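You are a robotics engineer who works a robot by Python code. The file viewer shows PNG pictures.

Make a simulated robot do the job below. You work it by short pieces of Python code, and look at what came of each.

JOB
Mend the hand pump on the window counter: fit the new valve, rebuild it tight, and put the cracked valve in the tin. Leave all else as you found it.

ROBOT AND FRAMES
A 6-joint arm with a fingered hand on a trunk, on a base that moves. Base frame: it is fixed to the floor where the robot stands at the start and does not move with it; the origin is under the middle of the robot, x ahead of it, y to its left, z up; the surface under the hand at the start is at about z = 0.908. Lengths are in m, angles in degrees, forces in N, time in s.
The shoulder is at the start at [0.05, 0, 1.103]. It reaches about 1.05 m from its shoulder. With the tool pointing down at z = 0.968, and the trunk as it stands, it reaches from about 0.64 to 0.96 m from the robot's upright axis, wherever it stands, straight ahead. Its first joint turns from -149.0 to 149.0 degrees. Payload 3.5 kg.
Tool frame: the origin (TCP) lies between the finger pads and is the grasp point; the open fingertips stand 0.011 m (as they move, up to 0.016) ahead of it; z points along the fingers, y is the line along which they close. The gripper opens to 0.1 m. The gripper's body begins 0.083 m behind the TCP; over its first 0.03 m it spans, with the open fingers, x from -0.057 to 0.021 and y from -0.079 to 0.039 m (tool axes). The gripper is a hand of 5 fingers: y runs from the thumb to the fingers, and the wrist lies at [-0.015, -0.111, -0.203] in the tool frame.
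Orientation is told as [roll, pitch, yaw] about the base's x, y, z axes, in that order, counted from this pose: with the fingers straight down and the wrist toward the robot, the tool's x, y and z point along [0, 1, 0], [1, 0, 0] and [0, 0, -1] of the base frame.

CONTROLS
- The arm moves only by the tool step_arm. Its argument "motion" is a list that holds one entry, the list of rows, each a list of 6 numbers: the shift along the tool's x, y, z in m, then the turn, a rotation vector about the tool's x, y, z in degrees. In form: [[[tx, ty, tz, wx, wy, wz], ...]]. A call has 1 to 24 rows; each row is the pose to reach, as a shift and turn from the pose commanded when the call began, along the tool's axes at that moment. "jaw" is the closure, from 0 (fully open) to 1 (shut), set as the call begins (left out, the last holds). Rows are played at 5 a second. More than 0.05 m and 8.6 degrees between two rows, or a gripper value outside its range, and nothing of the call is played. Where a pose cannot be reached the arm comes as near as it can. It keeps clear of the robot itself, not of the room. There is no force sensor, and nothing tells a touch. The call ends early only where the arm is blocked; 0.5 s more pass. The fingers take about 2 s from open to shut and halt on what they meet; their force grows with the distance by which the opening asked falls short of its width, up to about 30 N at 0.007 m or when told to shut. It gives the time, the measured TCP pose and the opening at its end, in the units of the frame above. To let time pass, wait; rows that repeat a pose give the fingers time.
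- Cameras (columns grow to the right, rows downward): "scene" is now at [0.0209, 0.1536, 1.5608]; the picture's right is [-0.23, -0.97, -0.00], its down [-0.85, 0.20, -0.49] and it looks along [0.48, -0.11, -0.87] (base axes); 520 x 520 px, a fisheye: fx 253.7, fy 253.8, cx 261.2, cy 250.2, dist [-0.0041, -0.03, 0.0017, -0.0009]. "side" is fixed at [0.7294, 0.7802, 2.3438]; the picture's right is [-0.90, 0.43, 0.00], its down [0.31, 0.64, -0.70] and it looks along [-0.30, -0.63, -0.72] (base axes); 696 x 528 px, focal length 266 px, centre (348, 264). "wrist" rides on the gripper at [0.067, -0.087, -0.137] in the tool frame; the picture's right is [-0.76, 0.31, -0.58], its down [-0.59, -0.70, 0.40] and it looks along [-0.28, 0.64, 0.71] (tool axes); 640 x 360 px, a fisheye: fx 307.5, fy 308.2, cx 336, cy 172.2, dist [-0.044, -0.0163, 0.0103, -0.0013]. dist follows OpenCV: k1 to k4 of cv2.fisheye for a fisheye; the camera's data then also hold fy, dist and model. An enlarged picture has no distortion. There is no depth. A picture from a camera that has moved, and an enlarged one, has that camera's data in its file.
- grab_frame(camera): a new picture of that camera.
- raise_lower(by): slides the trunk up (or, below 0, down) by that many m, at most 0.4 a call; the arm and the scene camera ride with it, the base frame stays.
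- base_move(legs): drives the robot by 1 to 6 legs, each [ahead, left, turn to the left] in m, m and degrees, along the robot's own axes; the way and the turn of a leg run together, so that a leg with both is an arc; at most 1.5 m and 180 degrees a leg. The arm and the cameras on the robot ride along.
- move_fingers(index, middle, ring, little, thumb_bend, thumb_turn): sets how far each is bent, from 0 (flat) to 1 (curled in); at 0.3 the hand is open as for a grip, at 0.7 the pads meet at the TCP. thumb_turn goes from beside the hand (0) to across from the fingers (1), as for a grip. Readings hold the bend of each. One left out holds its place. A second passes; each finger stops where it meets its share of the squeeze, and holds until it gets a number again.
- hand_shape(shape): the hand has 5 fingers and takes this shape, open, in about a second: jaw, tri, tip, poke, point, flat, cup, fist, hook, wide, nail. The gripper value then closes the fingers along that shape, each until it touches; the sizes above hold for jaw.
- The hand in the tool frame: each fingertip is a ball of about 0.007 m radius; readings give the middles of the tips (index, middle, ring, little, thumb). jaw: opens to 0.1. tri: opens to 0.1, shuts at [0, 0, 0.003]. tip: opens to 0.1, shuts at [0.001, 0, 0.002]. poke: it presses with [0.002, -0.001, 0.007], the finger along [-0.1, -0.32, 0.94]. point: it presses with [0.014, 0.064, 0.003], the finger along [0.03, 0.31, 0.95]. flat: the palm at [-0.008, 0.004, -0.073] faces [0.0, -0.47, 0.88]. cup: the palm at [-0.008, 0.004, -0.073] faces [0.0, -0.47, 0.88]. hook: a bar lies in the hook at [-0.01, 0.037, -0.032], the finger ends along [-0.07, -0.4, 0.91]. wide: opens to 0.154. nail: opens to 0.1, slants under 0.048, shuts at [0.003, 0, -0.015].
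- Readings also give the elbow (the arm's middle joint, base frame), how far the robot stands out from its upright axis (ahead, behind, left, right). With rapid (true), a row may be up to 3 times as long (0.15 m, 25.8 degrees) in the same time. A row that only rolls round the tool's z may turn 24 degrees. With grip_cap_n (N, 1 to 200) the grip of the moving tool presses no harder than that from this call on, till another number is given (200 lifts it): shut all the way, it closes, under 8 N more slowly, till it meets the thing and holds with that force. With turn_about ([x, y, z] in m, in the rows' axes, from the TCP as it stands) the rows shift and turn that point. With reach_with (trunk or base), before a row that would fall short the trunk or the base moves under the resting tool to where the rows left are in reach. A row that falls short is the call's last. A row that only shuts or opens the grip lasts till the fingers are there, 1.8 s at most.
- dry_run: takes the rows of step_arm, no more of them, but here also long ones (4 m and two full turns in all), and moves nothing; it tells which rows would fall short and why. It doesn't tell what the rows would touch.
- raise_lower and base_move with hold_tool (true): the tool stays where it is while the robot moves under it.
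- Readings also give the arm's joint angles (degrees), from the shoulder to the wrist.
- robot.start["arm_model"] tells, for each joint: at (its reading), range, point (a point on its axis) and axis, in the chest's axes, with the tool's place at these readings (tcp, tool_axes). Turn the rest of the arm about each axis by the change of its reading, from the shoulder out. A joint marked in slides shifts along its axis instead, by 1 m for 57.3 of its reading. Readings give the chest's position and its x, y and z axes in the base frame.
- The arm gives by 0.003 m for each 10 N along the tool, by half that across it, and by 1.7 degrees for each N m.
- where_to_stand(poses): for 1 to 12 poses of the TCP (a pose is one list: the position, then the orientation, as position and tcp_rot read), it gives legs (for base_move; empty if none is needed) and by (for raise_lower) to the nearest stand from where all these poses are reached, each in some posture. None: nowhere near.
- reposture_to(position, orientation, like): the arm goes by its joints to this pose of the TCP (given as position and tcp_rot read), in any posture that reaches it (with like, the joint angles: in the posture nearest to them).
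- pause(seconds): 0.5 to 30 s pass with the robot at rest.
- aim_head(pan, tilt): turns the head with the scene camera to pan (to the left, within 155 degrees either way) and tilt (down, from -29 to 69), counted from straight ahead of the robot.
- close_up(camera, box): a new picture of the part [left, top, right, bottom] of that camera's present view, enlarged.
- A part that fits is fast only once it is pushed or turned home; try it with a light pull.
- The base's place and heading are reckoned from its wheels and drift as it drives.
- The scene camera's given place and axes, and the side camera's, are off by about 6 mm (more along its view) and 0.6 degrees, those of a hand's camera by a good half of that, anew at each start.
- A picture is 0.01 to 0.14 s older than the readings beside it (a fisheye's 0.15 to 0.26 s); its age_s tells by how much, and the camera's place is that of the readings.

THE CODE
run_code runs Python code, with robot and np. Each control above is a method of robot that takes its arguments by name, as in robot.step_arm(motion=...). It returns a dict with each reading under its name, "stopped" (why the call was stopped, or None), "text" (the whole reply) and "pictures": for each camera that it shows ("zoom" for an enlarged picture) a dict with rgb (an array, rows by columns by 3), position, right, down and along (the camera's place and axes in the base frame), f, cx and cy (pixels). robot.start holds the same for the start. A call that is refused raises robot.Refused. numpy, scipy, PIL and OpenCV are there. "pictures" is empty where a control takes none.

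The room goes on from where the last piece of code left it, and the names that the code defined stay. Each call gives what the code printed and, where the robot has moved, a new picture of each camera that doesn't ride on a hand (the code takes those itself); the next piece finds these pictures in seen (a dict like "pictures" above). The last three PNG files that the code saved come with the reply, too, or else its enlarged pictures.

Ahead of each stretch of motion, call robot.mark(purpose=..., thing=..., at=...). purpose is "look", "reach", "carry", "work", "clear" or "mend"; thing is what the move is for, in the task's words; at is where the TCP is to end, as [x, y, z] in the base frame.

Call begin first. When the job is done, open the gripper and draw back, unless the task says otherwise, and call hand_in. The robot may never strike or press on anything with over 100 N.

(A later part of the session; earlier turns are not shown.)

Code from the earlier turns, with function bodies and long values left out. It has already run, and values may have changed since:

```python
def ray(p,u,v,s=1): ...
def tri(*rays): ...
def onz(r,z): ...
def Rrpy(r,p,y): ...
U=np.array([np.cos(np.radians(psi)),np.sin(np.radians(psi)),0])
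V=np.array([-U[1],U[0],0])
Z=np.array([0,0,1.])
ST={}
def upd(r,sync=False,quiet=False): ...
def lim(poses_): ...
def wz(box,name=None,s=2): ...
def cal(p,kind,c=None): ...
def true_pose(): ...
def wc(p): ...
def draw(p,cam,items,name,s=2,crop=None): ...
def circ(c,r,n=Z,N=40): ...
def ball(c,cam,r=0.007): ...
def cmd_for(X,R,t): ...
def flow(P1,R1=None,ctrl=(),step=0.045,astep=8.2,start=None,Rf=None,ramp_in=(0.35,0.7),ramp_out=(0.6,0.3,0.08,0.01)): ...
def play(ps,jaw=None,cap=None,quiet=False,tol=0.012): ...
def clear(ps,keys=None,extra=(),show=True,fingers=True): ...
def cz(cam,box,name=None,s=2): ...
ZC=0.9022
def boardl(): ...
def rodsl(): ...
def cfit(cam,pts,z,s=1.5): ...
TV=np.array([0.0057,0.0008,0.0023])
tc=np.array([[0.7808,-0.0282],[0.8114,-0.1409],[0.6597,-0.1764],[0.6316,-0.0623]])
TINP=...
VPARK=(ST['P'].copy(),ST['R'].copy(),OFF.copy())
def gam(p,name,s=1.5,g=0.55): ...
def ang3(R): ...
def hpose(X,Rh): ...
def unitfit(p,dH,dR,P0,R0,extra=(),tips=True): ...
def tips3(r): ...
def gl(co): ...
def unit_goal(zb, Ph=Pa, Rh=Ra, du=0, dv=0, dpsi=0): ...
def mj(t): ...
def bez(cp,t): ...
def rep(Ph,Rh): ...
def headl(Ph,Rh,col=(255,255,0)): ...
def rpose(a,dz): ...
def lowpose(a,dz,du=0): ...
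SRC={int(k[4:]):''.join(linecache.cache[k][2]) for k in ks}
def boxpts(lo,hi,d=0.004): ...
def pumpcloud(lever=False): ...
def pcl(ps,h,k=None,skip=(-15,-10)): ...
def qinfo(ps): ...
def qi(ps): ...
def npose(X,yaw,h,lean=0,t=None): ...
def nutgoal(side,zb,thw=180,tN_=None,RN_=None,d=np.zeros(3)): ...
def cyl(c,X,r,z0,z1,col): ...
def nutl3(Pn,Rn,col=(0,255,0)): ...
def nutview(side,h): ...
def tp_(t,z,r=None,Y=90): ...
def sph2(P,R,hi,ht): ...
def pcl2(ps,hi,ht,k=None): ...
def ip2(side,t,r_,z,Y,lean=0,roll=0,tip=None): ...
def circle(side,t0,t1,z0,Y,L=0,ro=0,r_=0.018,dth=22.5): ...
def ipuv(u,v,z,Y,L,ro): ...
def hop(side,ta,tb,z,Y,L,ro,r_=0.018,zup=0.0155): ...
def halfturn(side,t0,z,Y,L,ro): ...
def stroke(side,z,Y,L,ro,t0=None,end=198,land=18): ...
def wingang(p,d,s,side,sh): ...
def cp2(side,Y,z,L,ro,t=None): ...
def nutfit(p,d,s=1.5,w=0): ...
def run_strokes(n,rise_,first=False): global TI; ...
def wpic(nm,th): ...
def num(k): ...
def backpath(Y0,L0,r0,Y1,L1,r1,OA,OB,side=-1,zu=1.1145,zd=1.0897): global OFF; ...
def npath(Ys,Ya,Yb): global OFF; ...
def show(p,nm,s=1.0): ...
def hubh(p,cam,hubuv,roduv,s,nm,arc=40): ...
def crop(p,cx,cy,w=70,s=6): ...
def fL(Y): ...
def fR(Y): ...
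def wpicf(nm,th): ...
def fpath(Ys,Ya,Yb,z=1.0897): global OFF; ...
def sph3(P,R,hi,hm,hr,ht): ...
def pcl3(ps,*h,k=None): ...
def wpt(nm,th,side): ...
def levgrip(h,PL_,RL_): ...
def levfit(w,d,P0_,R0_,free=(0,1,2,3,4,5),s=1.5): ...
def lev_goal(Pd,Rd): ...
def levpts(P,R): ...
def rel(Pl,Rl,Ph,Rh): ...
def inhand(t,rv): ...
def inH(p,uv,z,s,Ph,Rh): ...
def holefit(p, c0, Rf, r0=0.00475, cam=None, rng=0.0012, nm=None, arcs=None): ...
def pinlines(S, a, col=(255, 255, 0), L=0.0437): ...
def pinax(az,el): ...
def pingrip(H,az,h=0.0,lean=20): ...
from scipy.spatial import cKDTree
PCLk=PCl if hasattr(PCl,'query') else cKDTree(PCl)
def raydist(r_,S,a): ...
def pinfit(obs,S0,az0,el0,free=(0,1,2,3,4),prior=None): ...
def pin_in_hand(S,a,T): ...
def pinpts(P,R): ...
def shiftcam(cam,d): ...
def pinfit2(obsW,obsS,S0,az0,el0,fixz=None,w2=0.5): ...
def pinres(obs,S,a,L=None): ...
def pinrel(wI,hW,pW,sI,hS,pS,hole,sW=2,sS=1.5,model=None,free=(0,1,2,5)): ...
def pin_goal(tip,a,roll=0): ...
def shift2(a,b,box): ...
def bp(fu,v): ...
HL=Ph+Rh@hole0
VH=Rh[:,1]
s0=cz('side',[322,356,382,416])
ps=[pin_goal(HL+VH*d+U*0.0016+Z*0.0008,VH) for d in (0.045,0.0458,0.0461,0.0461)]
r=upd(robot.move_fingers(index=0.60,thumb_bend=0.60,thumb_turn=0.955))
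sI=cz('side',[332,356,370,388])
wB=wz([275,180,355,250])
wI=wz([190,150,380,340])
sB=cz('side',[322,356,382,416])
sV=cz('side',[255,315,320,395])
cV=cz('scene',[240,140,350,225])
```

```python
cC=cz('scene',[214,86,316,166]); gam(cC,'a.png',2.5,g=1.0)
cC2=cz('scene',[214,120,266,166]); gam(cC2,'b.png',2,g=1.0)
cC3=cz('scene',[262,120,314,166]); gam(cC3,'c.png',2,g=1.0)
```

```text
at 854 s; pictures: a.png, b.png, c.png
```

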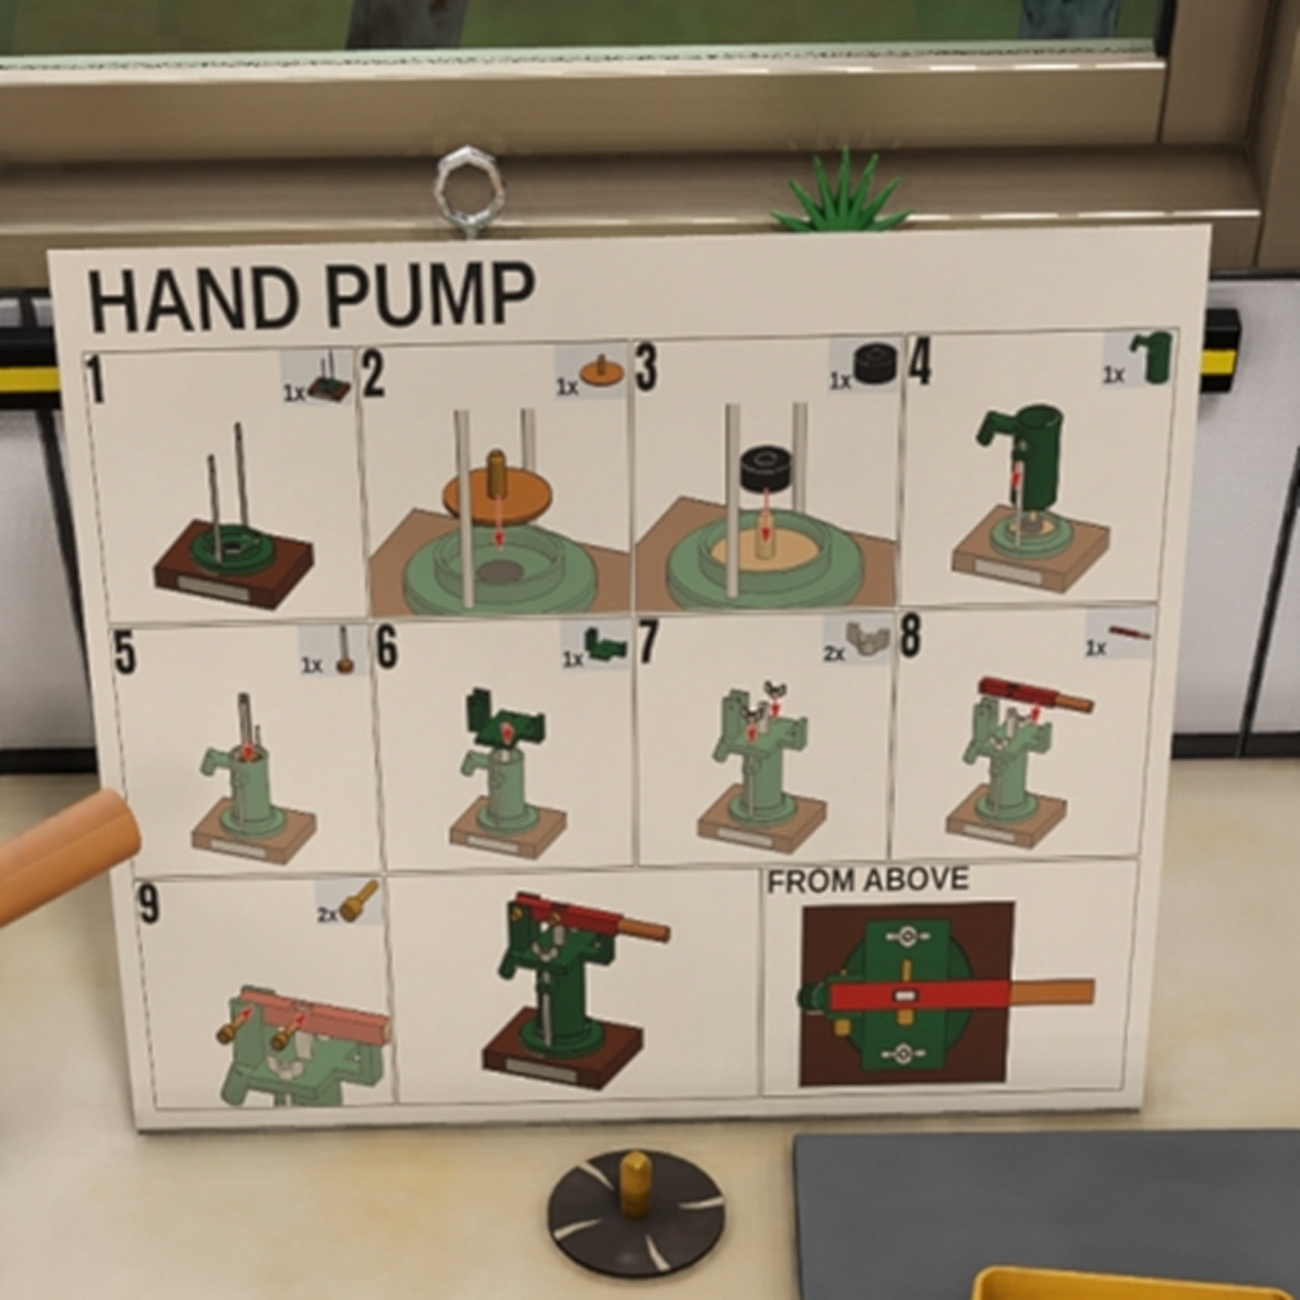

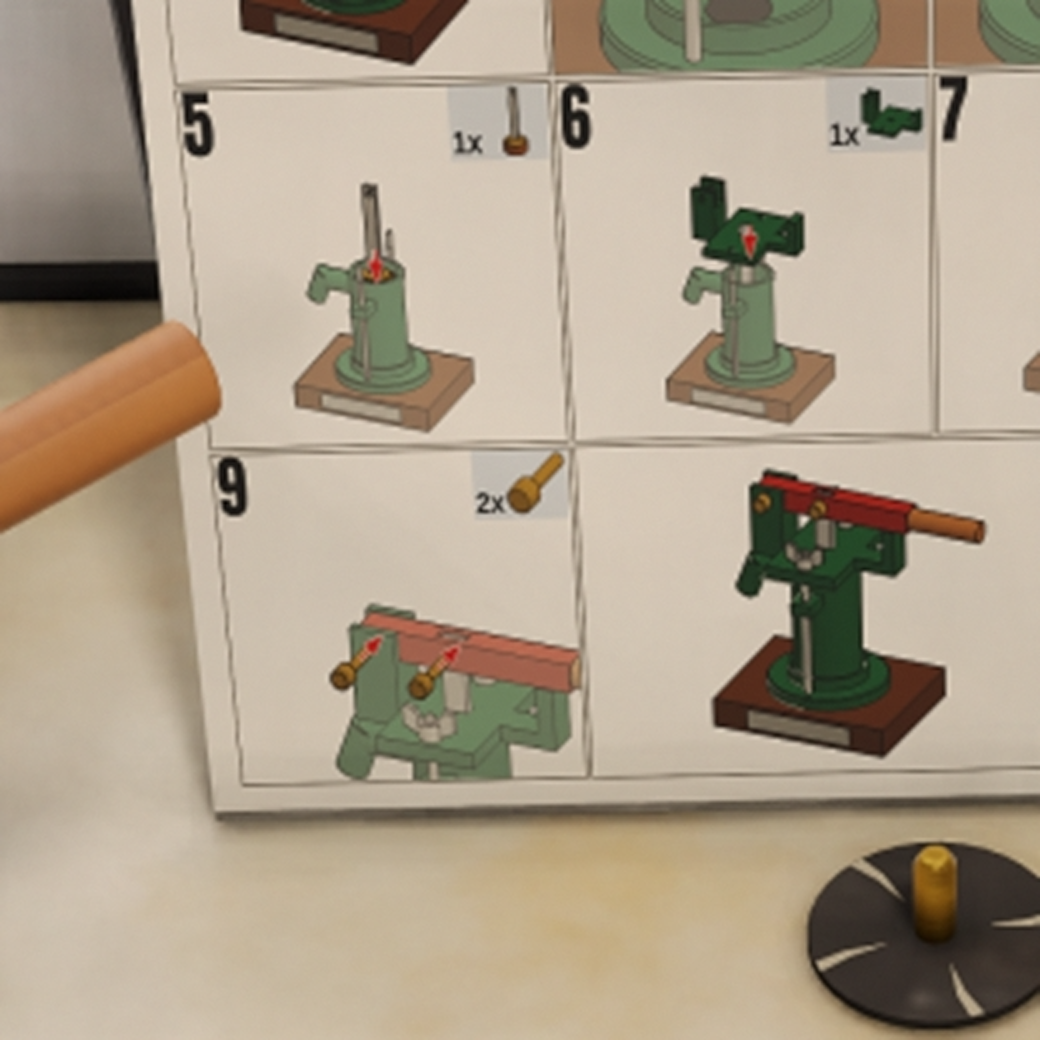

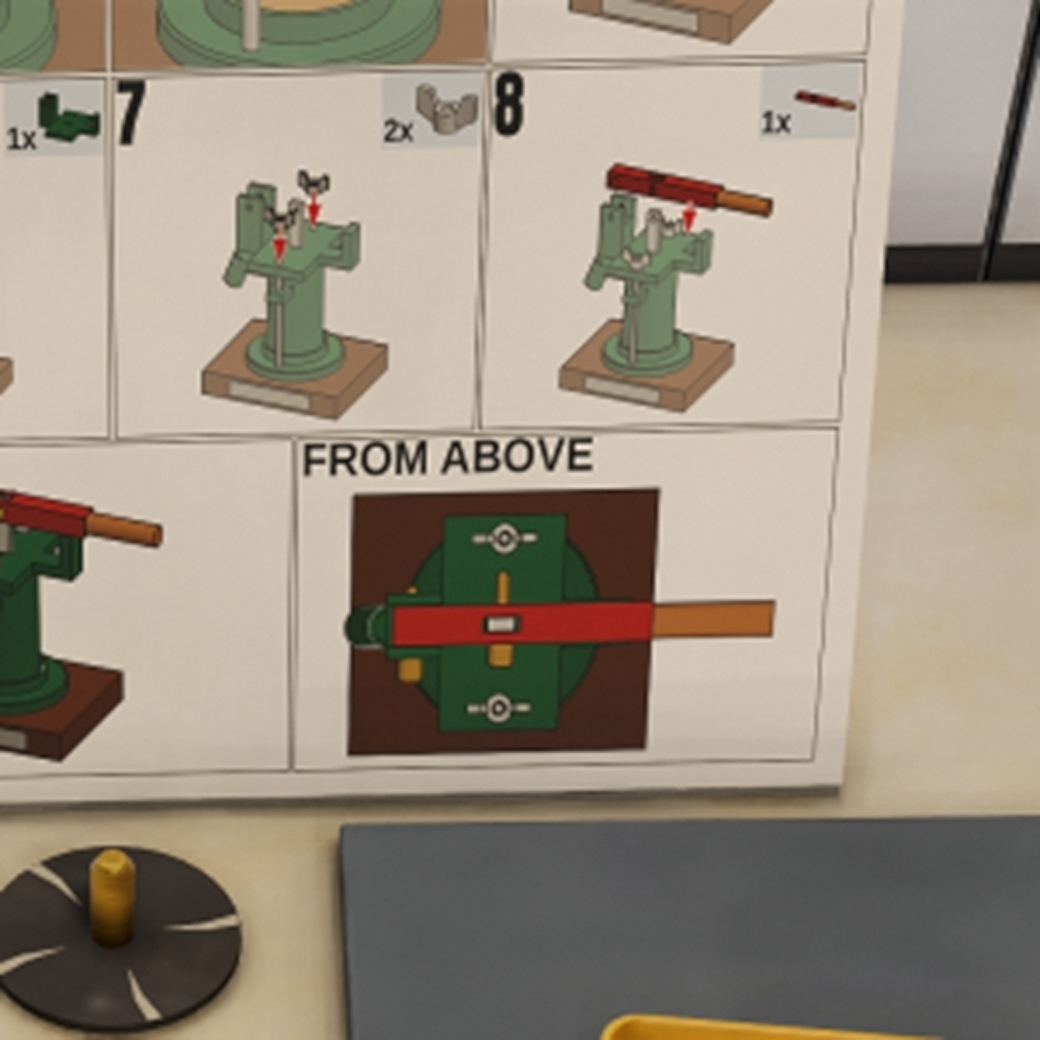

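```python
cs=cal(sV,'side'); cc=cal(cV,'scene')
print('stem top',tri(ray(cs,443,634,1.5),ray(cc,222,350,2)))
cV_,rr=cfit(cs,[(382,665),(400,615),(465,586),(505,603),(521,645),(500,700),(440,724),(397,705)],ZC+0.0045); print(cV_,rr)
print('stem top by side',onz(ray(cs,443,634,1.5),ZC+0.031))
for nm,uv in (('a',(428,345)),('b',(333,200)),('c',(562,57)),('d',(662,188))): print(nm,onz(ray(cs,*uv,1.5),0.955))
TINC=tc.mean(0); print(TINC)
kT=cKDTree(TINP)
XV=np.array([cV_[0],cV_[1],ZC+0.0205]); XT=np.r_[TINC,0.9146+0.0205]
for lean in (0,10,20):
  for y in (-10,0,13):
    g1=cmd_for(XV,Rrpy(lean,0,y),TV); g2=cmd_for(XT,Rrpy(lean,0,y),TV)
    o=clear([g1],show=False)
    print(lean,y,lim([g1])[1],'card',round(o['card'][0]*1000),'pump',pcl2([g1],0.024,0.026,k=PCLk)[0],'tin',pcl2([g1],0.024,0.026,k=kT)[0],'|',lim([g2])[1],pcl2([g2],0.028,0.028,k=kT))
```

```text
stem top (array([0.8193, 0.1246, 0.9309]), [0.0017, 0.0017])
[0.8184 0.1272 0.9067] 0.03676963345220636
stem top by side [0.8181 0.1271 0.9332]
a [ 0.782  -0.0238  0.955 ]
b [ 0.8089 -0.1374  0.955 ]
c [ 0.6588 -0.1737  0.955 ]
d [ 0.6318 -0.0613  0.955 ]
[ 0.7209 -0.102 ]
0 -10 [ -0.   83.5   0.   14.5 -29.6 -59.   54.7] card 41 pump 58 tin 105 | [ 14.3  82.5   0.    3.4 -22.8 -51.8  39.7] (20, 0, 12)
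0 0 [  1.3  83.4   0.   14.  -24.2 -53.8  42.7] card 39 pump 60 tin 109 | [ 16.4  82.4   0.    3.1 -14.8 -47.8  24.9] (21, 0, 12)
0 13 [  3.3  83.3   0.   13.6 -14.6 -48.7  24.7] card 38 pump 71 tin 113 | [ 19.2  82.4   0.    3.1  -2.1 -45.5   3.6] (23, 0, 13)
10 -10 [  2.   82.7   0.   13.2 -23.3 -50.9  55.7] card 43 pump 67 tin 94 | [ 17.7  81.5   0.    2.5 -12.3 -44.9  36.2] (11, 0, 12)
10 0 [  3.7  82.7   0.   13.  -15.1 -47.   41.1] card 41 pump 74 tin 98 | [ 20.1  81.5   0.    2.6  -1.5 -43.4  18.7] (12, 0, 12)
10 13 [  6.1  82.7   0.   13.1  -2.4 -44.6  20.1] card 38 pump 90 tin 94 | [ 23.   81.7   0.    3.2  12.4 -45.1  -3.8] (13, 0, 13)
20 -10 [  4.1  81.4   0.   12.  -15.9 -42.4  55.4] card 45 pump 83 tin 76 | [ 21.1  79.8   0.    1.8   0.8 -38.5  29.9] (2, 0, 12)
20 0 [  6.2  81.5   0.   12.1  -4.2 -40.3  37.5] card 42 pump 95 tin 79 | [ 23.7  80.    0.    2.3  13.7 -40.3  10.5] (3, 0, 12)
20 13 [  8.7  81.6   0.   12.7  11.4 -41.4  13.9] card 39 pump 113 tin 74 | [ 26.6  80.4   0.    3.4  26.7 -46.1 -10.9] (3, 0, 13)
at 854 s; pictures: none, as the robot has not moved
```

```python
A,RA=ST['P'].copy(),ST['R'].copy()
OFF=np.array([0.0005,0.0015,-0.0003])
RVv=Rrpy(0,0,12)
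gH=cmd_for(XV+Z*0.036,RVv,TV)
back=[(A-V*0.004+U*0.0005,RA),(A-V*0.014+U*0.001+Z*0.002,RA),(A-V*0.032+U*0.002+Z*0.007,RA)]
ps=back+flow(gH[0],gH[1],ctrl=[A-V*0.15+Z*0.04,np.r_[gH[0][:2]+[-0.05,-0.07],1.13],gH[0]+Z*0.08],start=back[-1],ramp_in=(0.6,0.85),step=0.042)
print(len(ps),lim(ps),[pcl2([p_],0.02,0.032,k=PCLk)[0] for p_ in ps],pcl2(ps,0.02,0.032,k=kT))
o=clear(ps[3:],keys=[]) if False else clear(ps[3:],show=False); print({k:round(v[0]*1000) for k,v in o.items() if k in('card','counter','disp')})
```

```text
19 ([], array([-29.9,  86.2,   0. ,   4. , -38.9, -79.6,  25.1]), array([  3.2, 102.3,   0. ,  13.5, -14.8, -51.8, 102.6])) [2, 9, 26, 50, 67, 77, 85, 103, 104, 110, 115, 103, 83, 66, 57, 55, 56, 56, 57] (123, 18, 10)
{'counter': 41, 'disp': 273, 'card': 47}
at 854 s; pictures: none, as the robot has not moved
```

```python
robot.mark(purpose='reach',thing='cracked valve',at=[float(v) for v in gH[0]])
r=play(ps); print(r['fingertips'],r['bend'],r['stopped'])
wP=wz([220,160,380,320]); wP['T']=true_pose(); P,R=true_pose(); c=wc(wP)
def vlines(X): return [(circ(np.r_[X[:2],ZC+0.0045],0.037),(0,255,255)),(circ(np.r_[X[:2],ZC+0.031],0.004),(255,0,0)),(circ(np.r_[X[:2],ZC+0.0045],0.005),(255,0,0))]
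draw(wP,c,vlines(XV)+[(ball(P+R@t,c),(255,0,255)) for t in wP['tips'][[0,4]]],'a.png',1.5)
sQ=cz('side',[264,358,300,394]); cq=cal(sQ,'side')
draw(sQ,cq,vlines(XV)+[(ball(P+R@t,cq),(255,0,255)) for t in wP['tips'][[0,4]]],'b.png',1.5)
cI=cz('scene',[160,140,205,180]); gam(cI,'c.png',2,g=0.7)
```

```text
t 858.2 stop None pos [0.8194 0.1216 0.9597] rpy [-0.1, 0.0, 12.3] gap 0.0548 err mm [ 1.1  1.7 -1.6] deg [-0.1  -0.02  0.3 ] q [  3.2  86.3   0.   13.6 -14.7 -51.9  24.8] chest z 1.2084
[[0.0074, 0.0222, 0.0049], [-0.0098, -0.0194, -0.0297], [-0.0232, -0.022, -0.0404], [-0.032, -0.0201, -0.0475], [0.011, -0.0479, 0.0035]] [0.56, 0.92, 0.94, 0.96, 0.41, 0.94] None
at 858 s; pictures: scene, side, a.png, b.png, c.png
```

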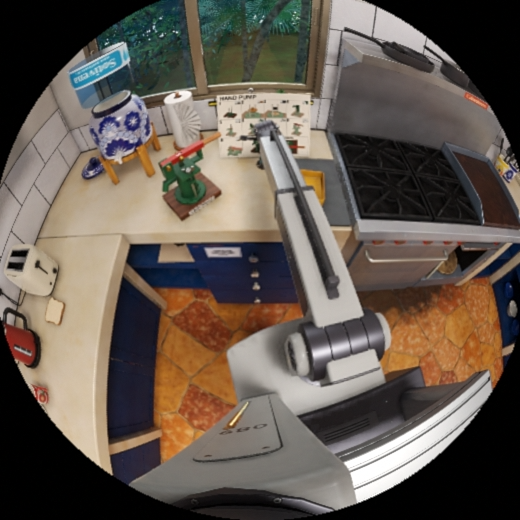

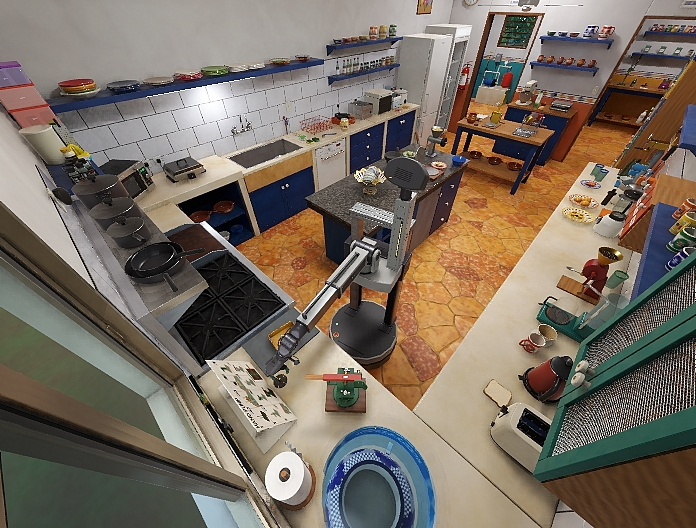

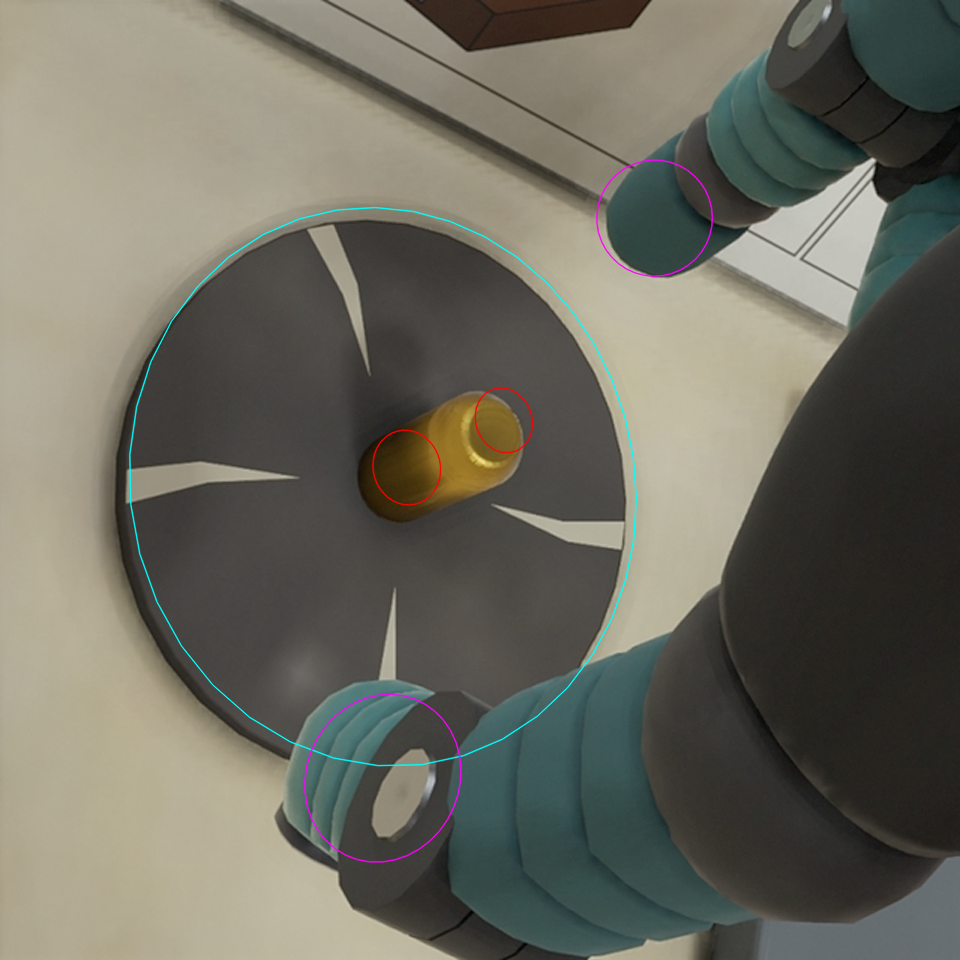

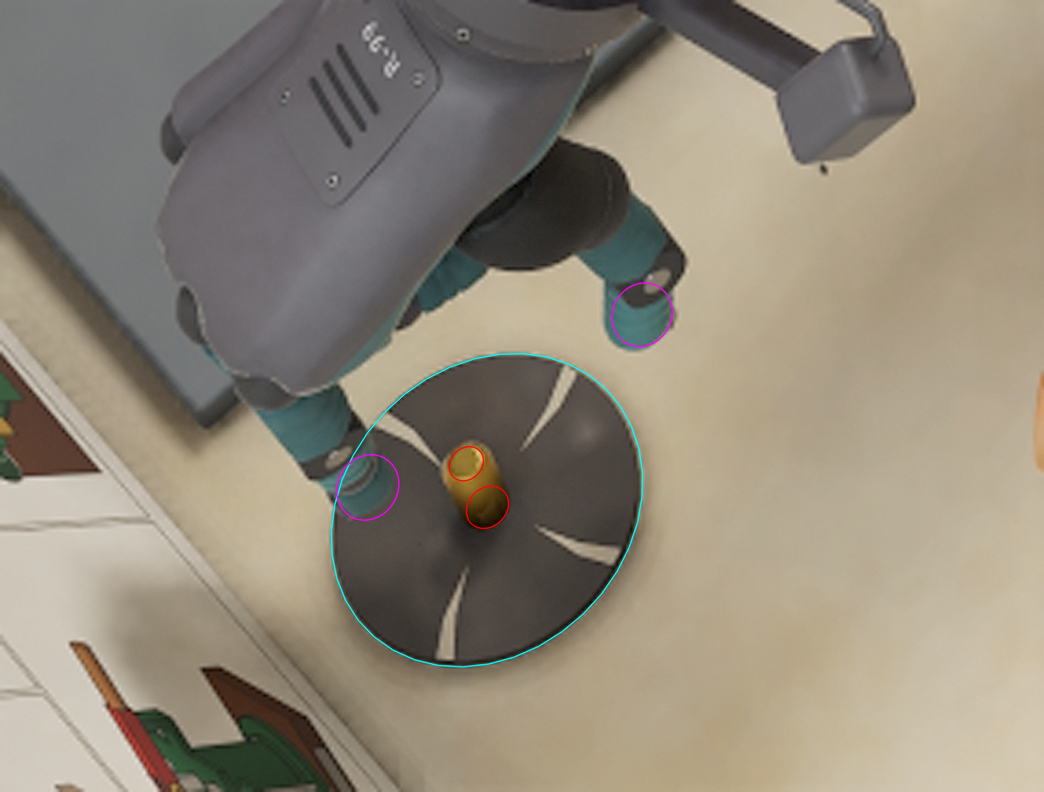

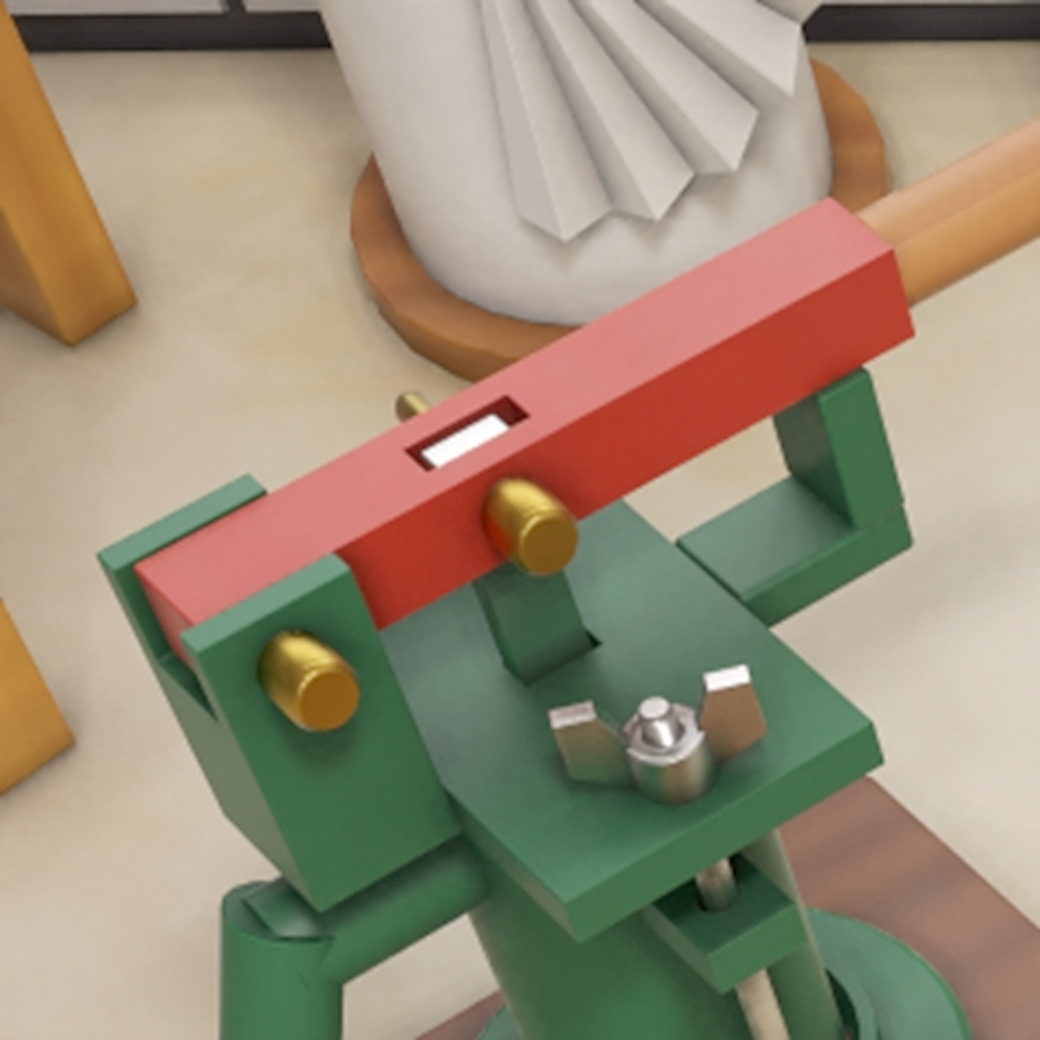

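```python
pts=[(126,490),(150,362),(220,265),(330,221),(440,232),(540,301),(603,400),(625,500),(612,610),(160,640),(240,728)]
for z in (0.0045,0.003): print(z,cfit(c,pts,ZC+z))
for z in (0.031,0.0295): print('top',onz(ray(c,497,428,1.5),ZC+z))
print('foot',onz(ray(c,398,476,1.5),ZC+0.0045))
sB=cz('side',[322,356,382,416]); draw(sB,cal(sB,'side'),rodsl()+boardl(),'c.png',1.5)
print('plate',shift2(s0,sB,(200,270,380,400)),'board',shift2(s0,sB,(90,400,250,520)),'lever',shift2(s0,sB,(60,150,240,240)))
sI=cz('side',[332,360,370,390]); gam(sI,'b.png',1.5,g=0.8)
```

```text
0.0045 (array([0.8163, 0.1271, 0.9067]), np.float64(0.0364461118552368))
0.003 (array([0.817 , 0.1268, 0.9052]), np.float64(0.036724550385633145))
top [0.817  0.1272 0.9332]
top [0.8178 0.1268 0.9317]
foot [0.8166 0.1273 0.9067]
plate [0.11 0.54] board [ 0.04 -0.16] lever [0.27 1.54]
at 858 s; pictures: c.png, b.png
```

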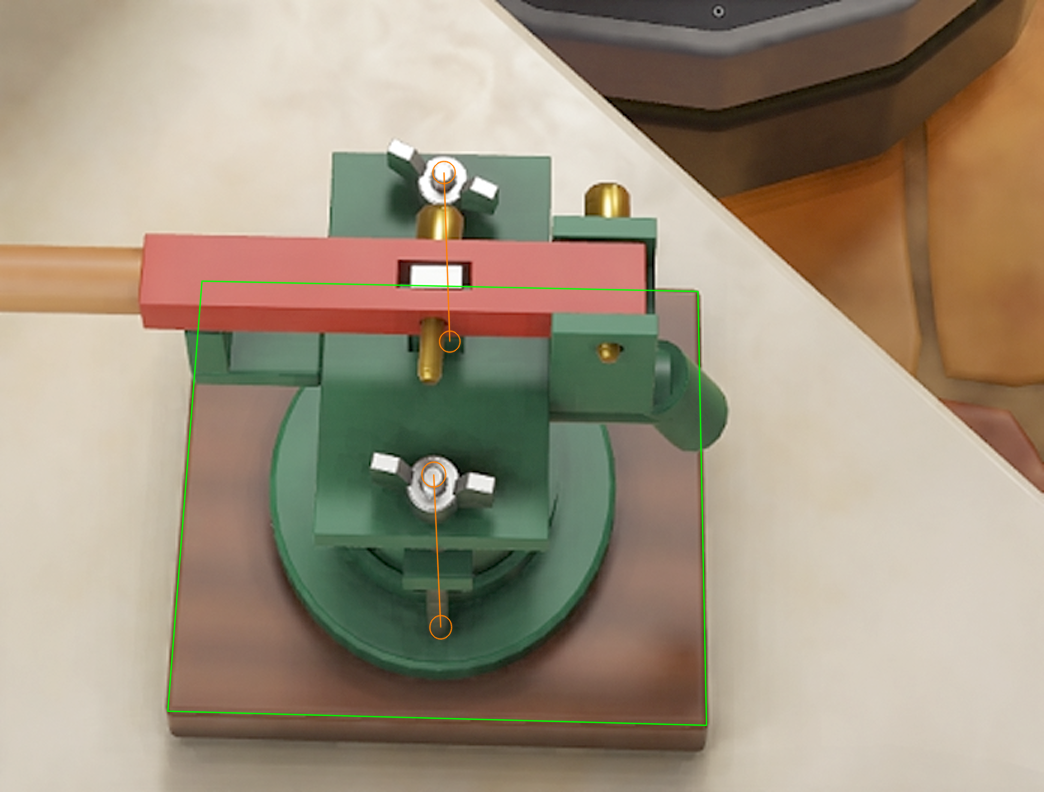

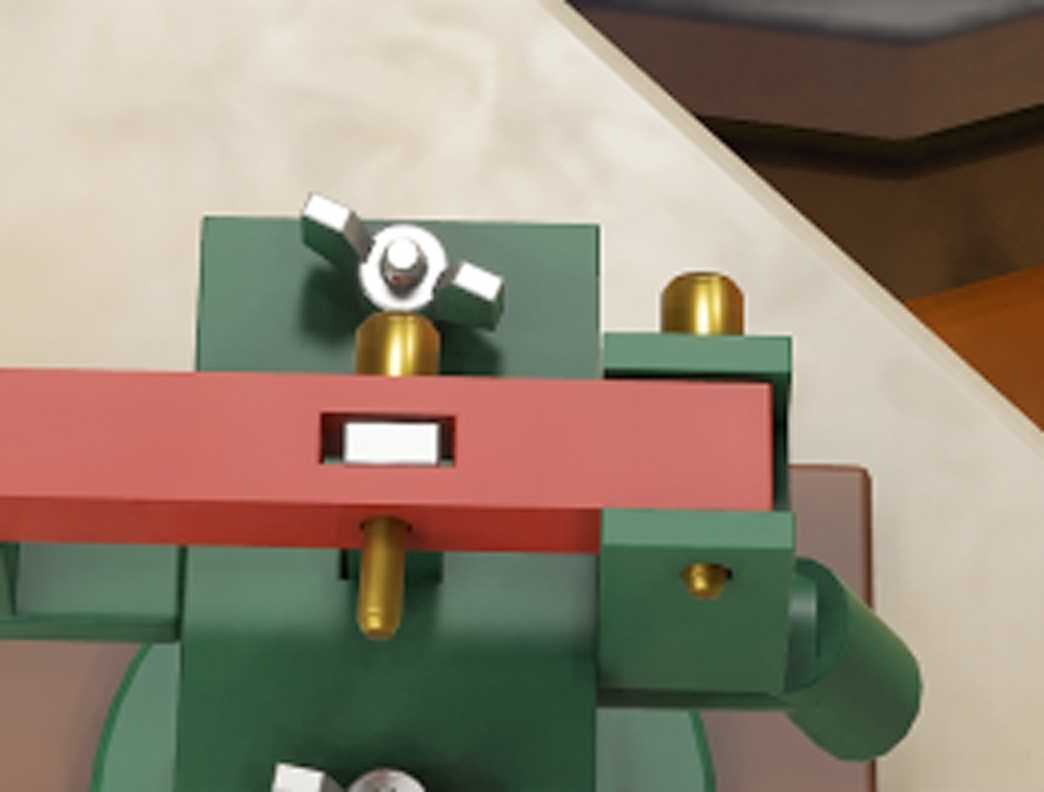

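```python
XV=np.array([0.8170,0.1269,ZC+0.0205])
g=cmd_for(XV,RVv,TV+np.array([0.0004,0,0]))
robot.mark(purpose='reach',thing='cracked valve',at=[float(v) for v in g[0]])
r=play(flow(*g,ctrl=[g[0]+Z*0.018],step=0.012)); print(r['fingertips'],r['bend'])
wP=wz([220,160,380,320]); wP['T']=true_pose(); P,R=true_pose(); c=wc(wP)
draw(wP,c,vlines(XV)+[(ball(P+R@t,c),(255,0,255)) for t in wP['tips'][[0,4]]],'a.png',1.5)
sQ=cz('side',[264,358,300,394]); cq=cal(sQ,'side')
draw(sQ,cq,vlines(XV)+[(ball(P+R@t,cq),(255,0,255)) for t in wP['tips'][[0,4]]],'b.png',1.5)
```

```text
t 859.6 stop None pos [0.8178 0.1209 0.9242] rpy [-0.1, 0.0, 12.3] gap 0.0548 err mm [ 0.8  1.6 -1.1] deg [-0.1  -0.02  0.3 ] q [  3.1  83.4   0.   13.7 -15.4 -49.1  25.9] chest z 1.2084
[[0.0074, 0.0222, 0.0049], [-0.0098, -0.0194, -0.0297], [-0.0232, -0.022, -0.0404], [-0.032, -0.0201, -0.0475], [0.011, -0.0479, 0.0035]] [0.56, 0.92, 0.94, 0.96, 0.41, 0.94]
at 860 s; pictures: scene, side, a.png, b.png
```

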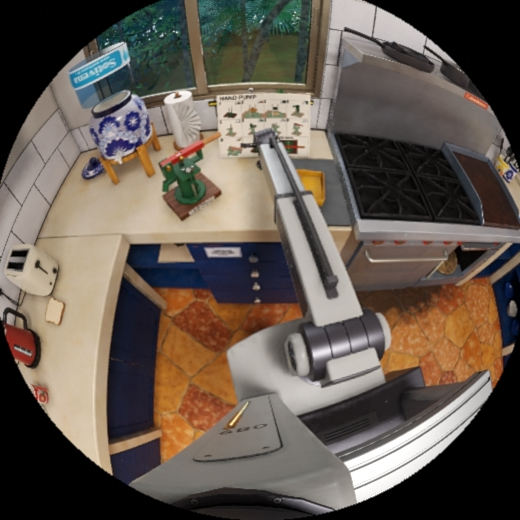

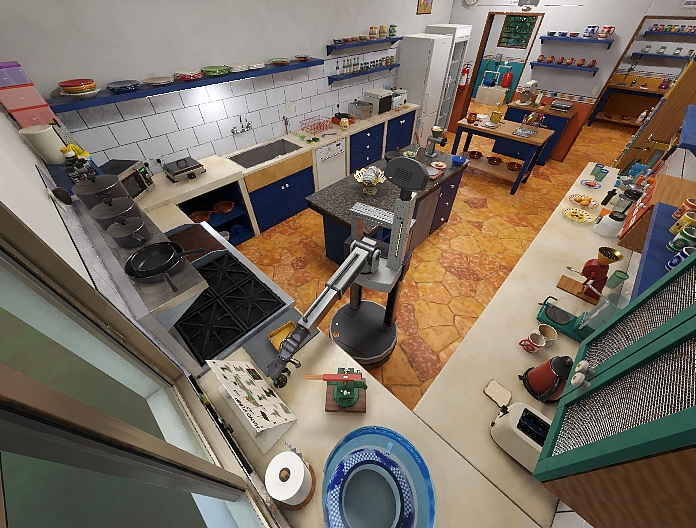

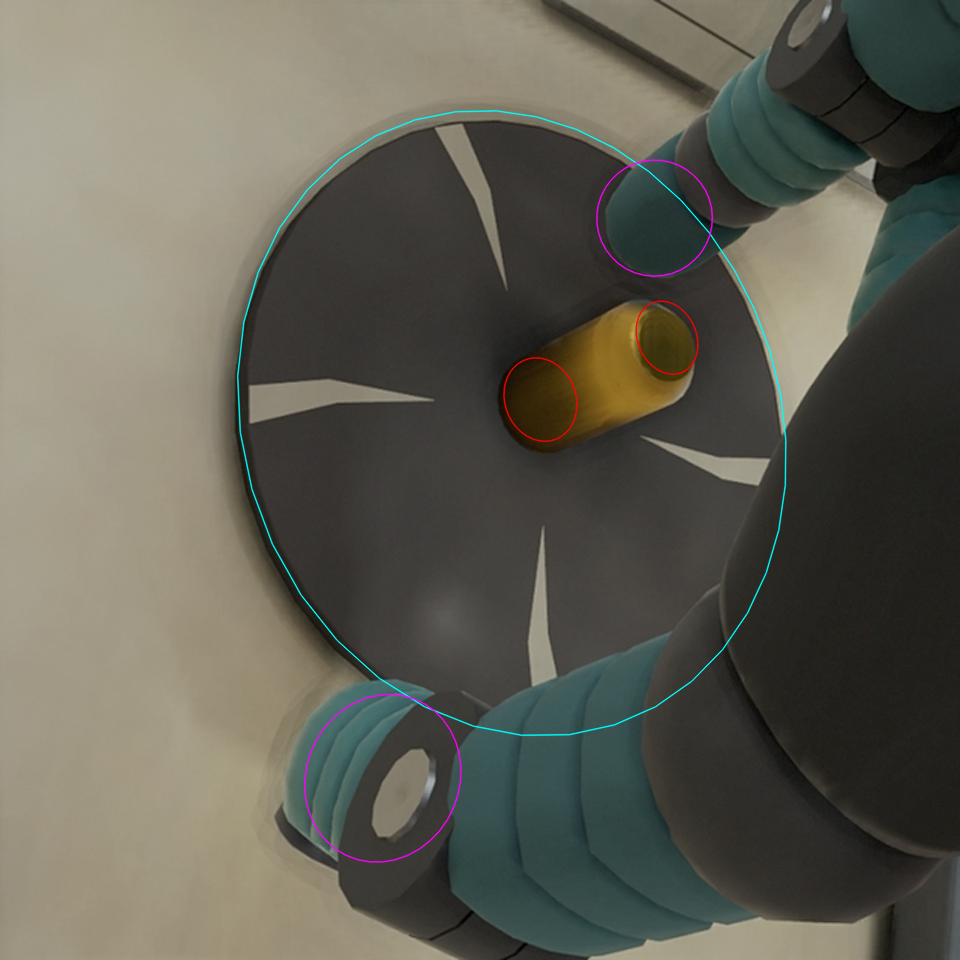

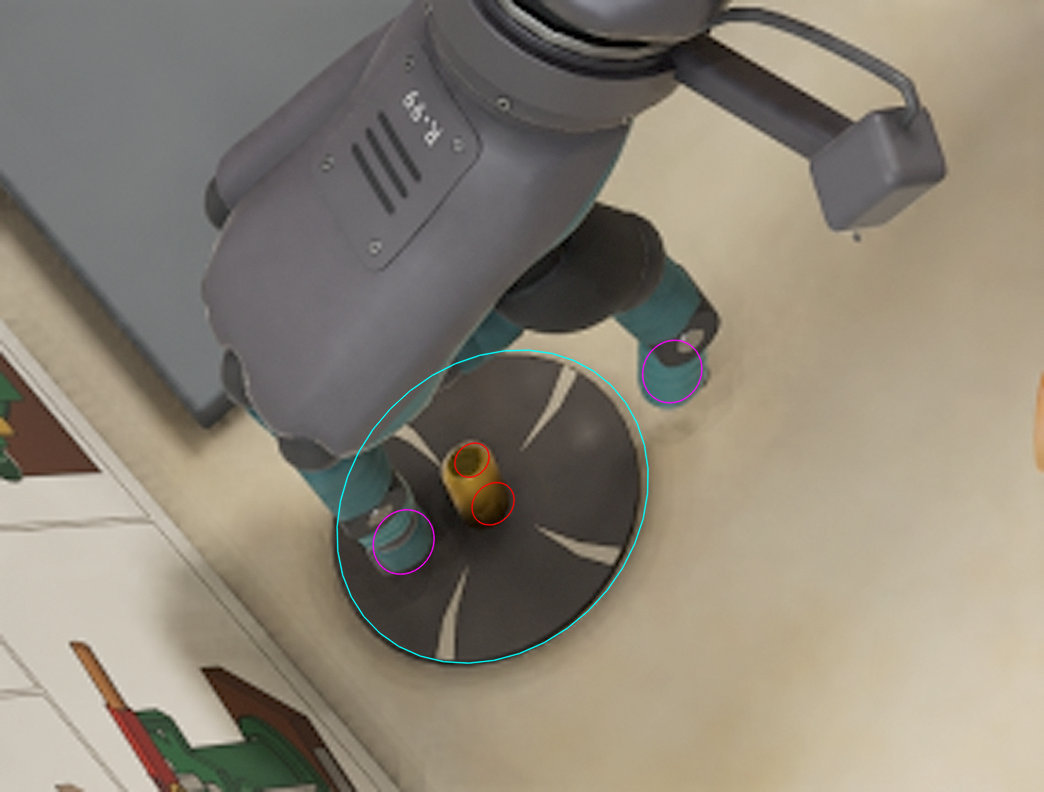

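```python
r=upd(robot.move_fingers(index=0.678,thumb_bend=0.688,thumb_turn=0.955)); print(r['fingertips'],r['bend'])
wP=wz([220,160,380,320]); wP['T']=true_pose(); P,R=true_pose(); c=wc(wP)
draw(wP,c,vlines(XV)+[(ball(P+R@t,c),(255,0,255)) for t in wP['tips'][[0,4]]],'a.png',1.5)
sQ=cz('side',[264,358,300,394]); gam(sQ,'b.png',1.5,g=0.8)
```

```text
t 860.9 stop None pos [0.8179 0.121  0.9244] rpy [-0.1, 0.0, 12.3] gap 0.0075 err mm [ 0.9  1.7 -0.9] deg [-0.1  -0.02  0.3 ] q [  3.1  83.4   0.   13.7 -15.4 -49.1  25.9] chest z 1.2084
[[0.0059, 0.0095, 0.0021], [-0.0098, -0.0194, -0.0297], [-0.0232, -0.022, -0.0404], [-0.032, -0.0201, -0.0475], [0.0045, -0.0127, 0.0037]] [0.68, 0.92, 0.94, 0.96, 0.68, 0.99]
at 861 s; pictures: scene, side, a.png, b.png
```

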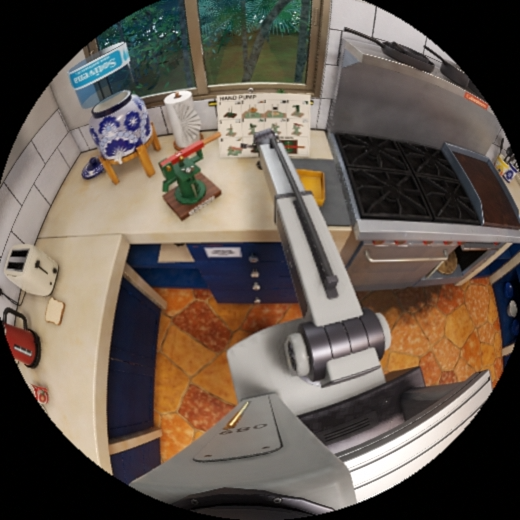

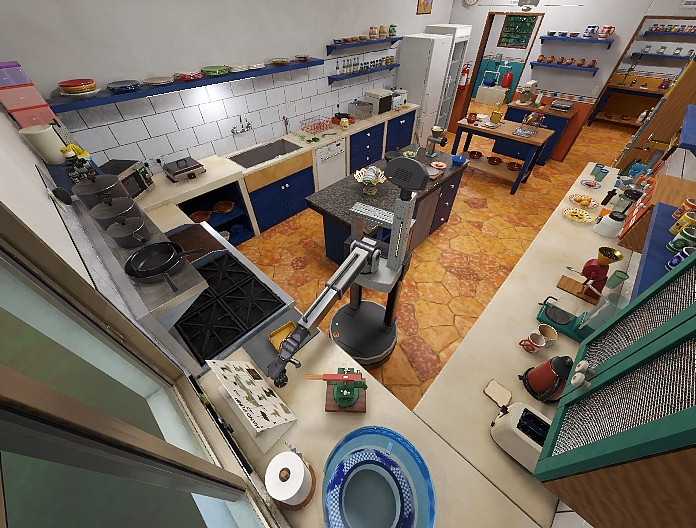

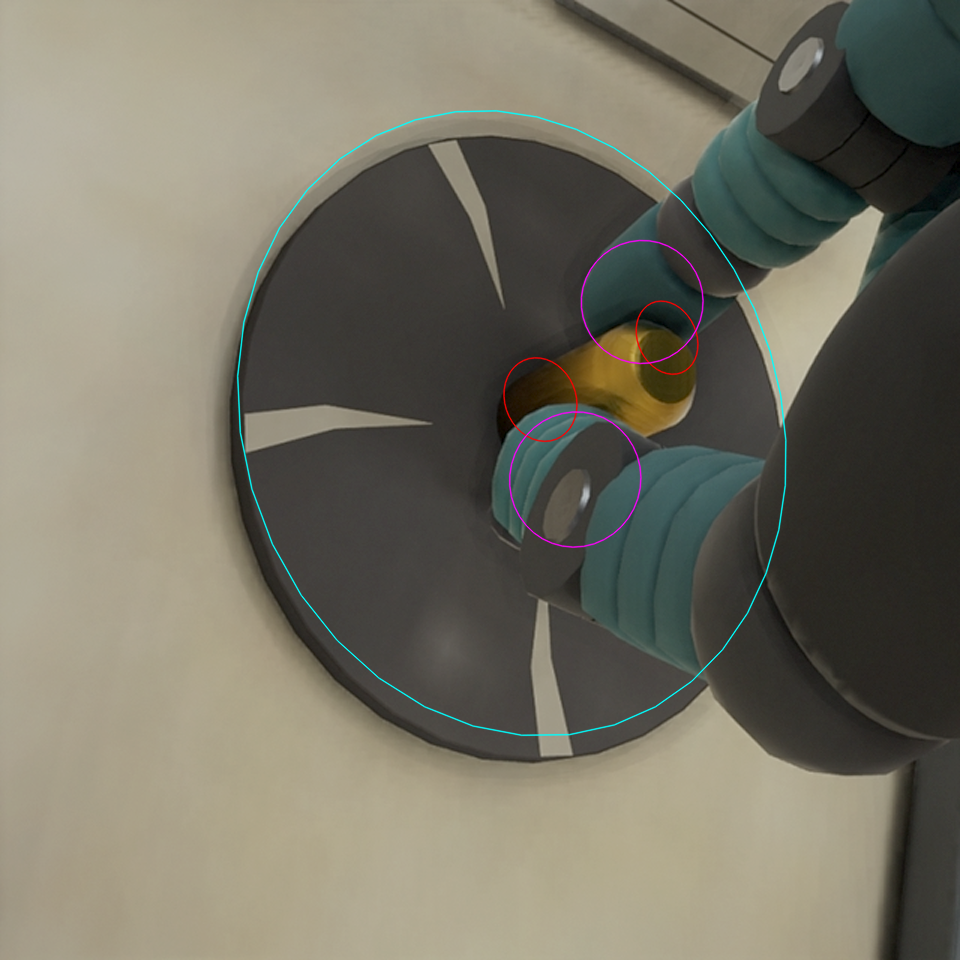

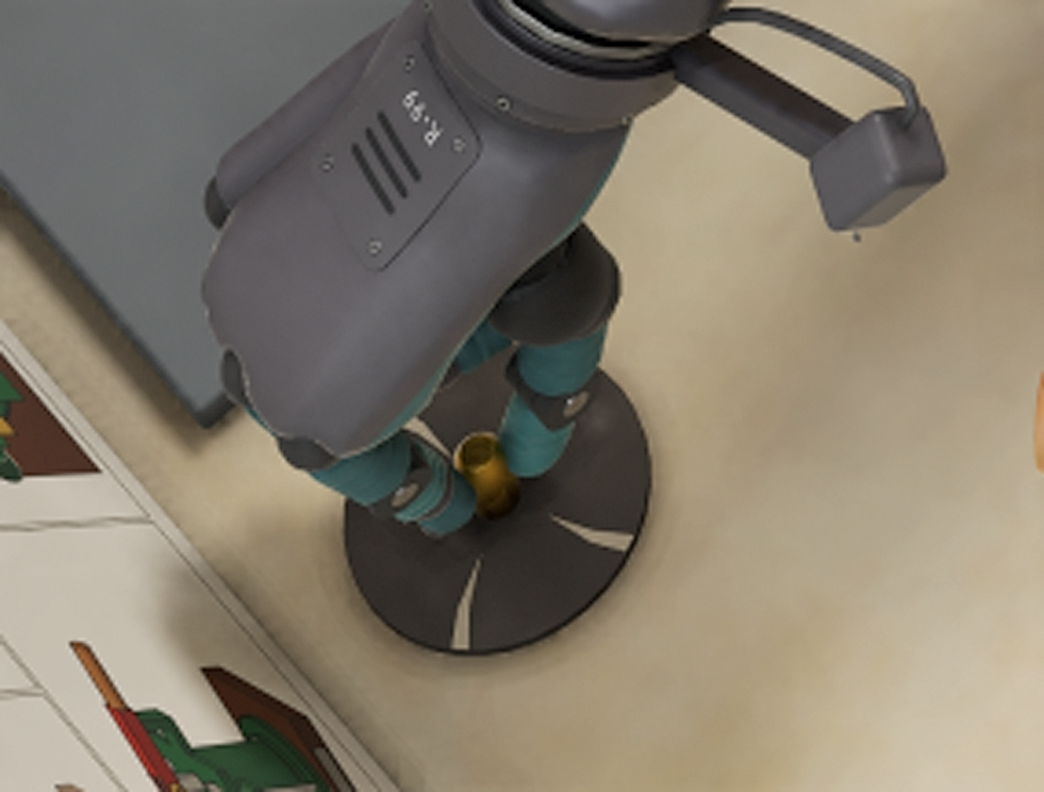

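```python
A,RA=ST['P'].copy(),ST['R'].copy()
TV2=np.array([0.0053,-0.0018,0.0023])
gT=cmd_for(np.r_[TINC,0.9146+0.0205+0.012],RVv,TV2)
ps=flow(gT[0],gT[1],ctrl=[A+Z*0.09,A+Z*0.125+(gT[0]-A)*0.25*np.array([1,1,0]),np.r_[gT[0][:2],1.07],gT[0]+Z*0.085],step=0.032,ramp_in=(0.15,0.4,0.7),ramp_out=(0.7,0.45,0.25,0.1,0.02))
def dpts(p): return circ(p[0]+OFF+p[1]@TV2-Z*0.0205,0.037)
print(len(ps),lim(ps),[(round(p[0][2],3),round(kT.query(dpts(p))[0].min()*1000),pcl2([p],0.012,0.013,k=kT)[0]) for p in ps],pcl2(ps,0.012,0.013,k=PCLk))
psV=ps
robot.mark(purpose='carry',thing='cracked valve',at=[float(v) for v in gT[0]-Z*0.012])
r=play(psV[:3]); print(r['fingertips'],r['bend'])
wP=wz([220,160,380,320]); gam(wP,'a.png',1.5,g=0.8)
```

```text
17 ([], array([  3.3,  83.9,   0. ,   3.2, -15.3, -57.2,   4.9]), array([ 19. ,  93.6,   0. ,  13.6,  -2.9, -47.1,  25.8])) [(np.float64(0.93), 122, 113), (np.float64(0.943), 120, 115), (np.float64(0.964), 114, 118), (np.float64(0.991), 99, 120), (np.float64(1.011), 82, 113), (np.float64(1.026), 68, 99), (np.float64(1.035), 61, 88), (np.float64(1.041), 63, 81), (np.float64(1.042), 64, 76), (np.float64(1.038), 60, 74), (np.float64(1.024), 47, 71), (np.float64(0.997), 27, 60), (np.float64(0.976), 21, 53), (np.float64(0.961), 22, 42), (np.float64(0.954), 22, 35), (np.float64(0.95), 22, 33), (np.float64(0.95), 22, 32)] (61, 2, -14)
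t 861.9 stop None pos [0.8163 0.1145 0.9641] rpy [-0.1, 0.0, 12.3] gap 0.0073 err mm [ 1.7  1.  -0. ] deg [-0.1  -0.02  0.3 ] q [  3.4  86.5   0.   13.2 -14.5 -52.   24.4] chest z 1.2084
[[0.0069, 0.0109, 0.003], [-0.0098, -0.0194, -0.0297], [-0.0232, -0.022, -0.0404], [-0.032, -0.0201, -0.0475], [0.0046, -0.011, 0.0036]] [0.67, 0.92, 0.94, 0.96, 0.68, 0.99]
at 862 s; pictures: scene, side, a.png
```

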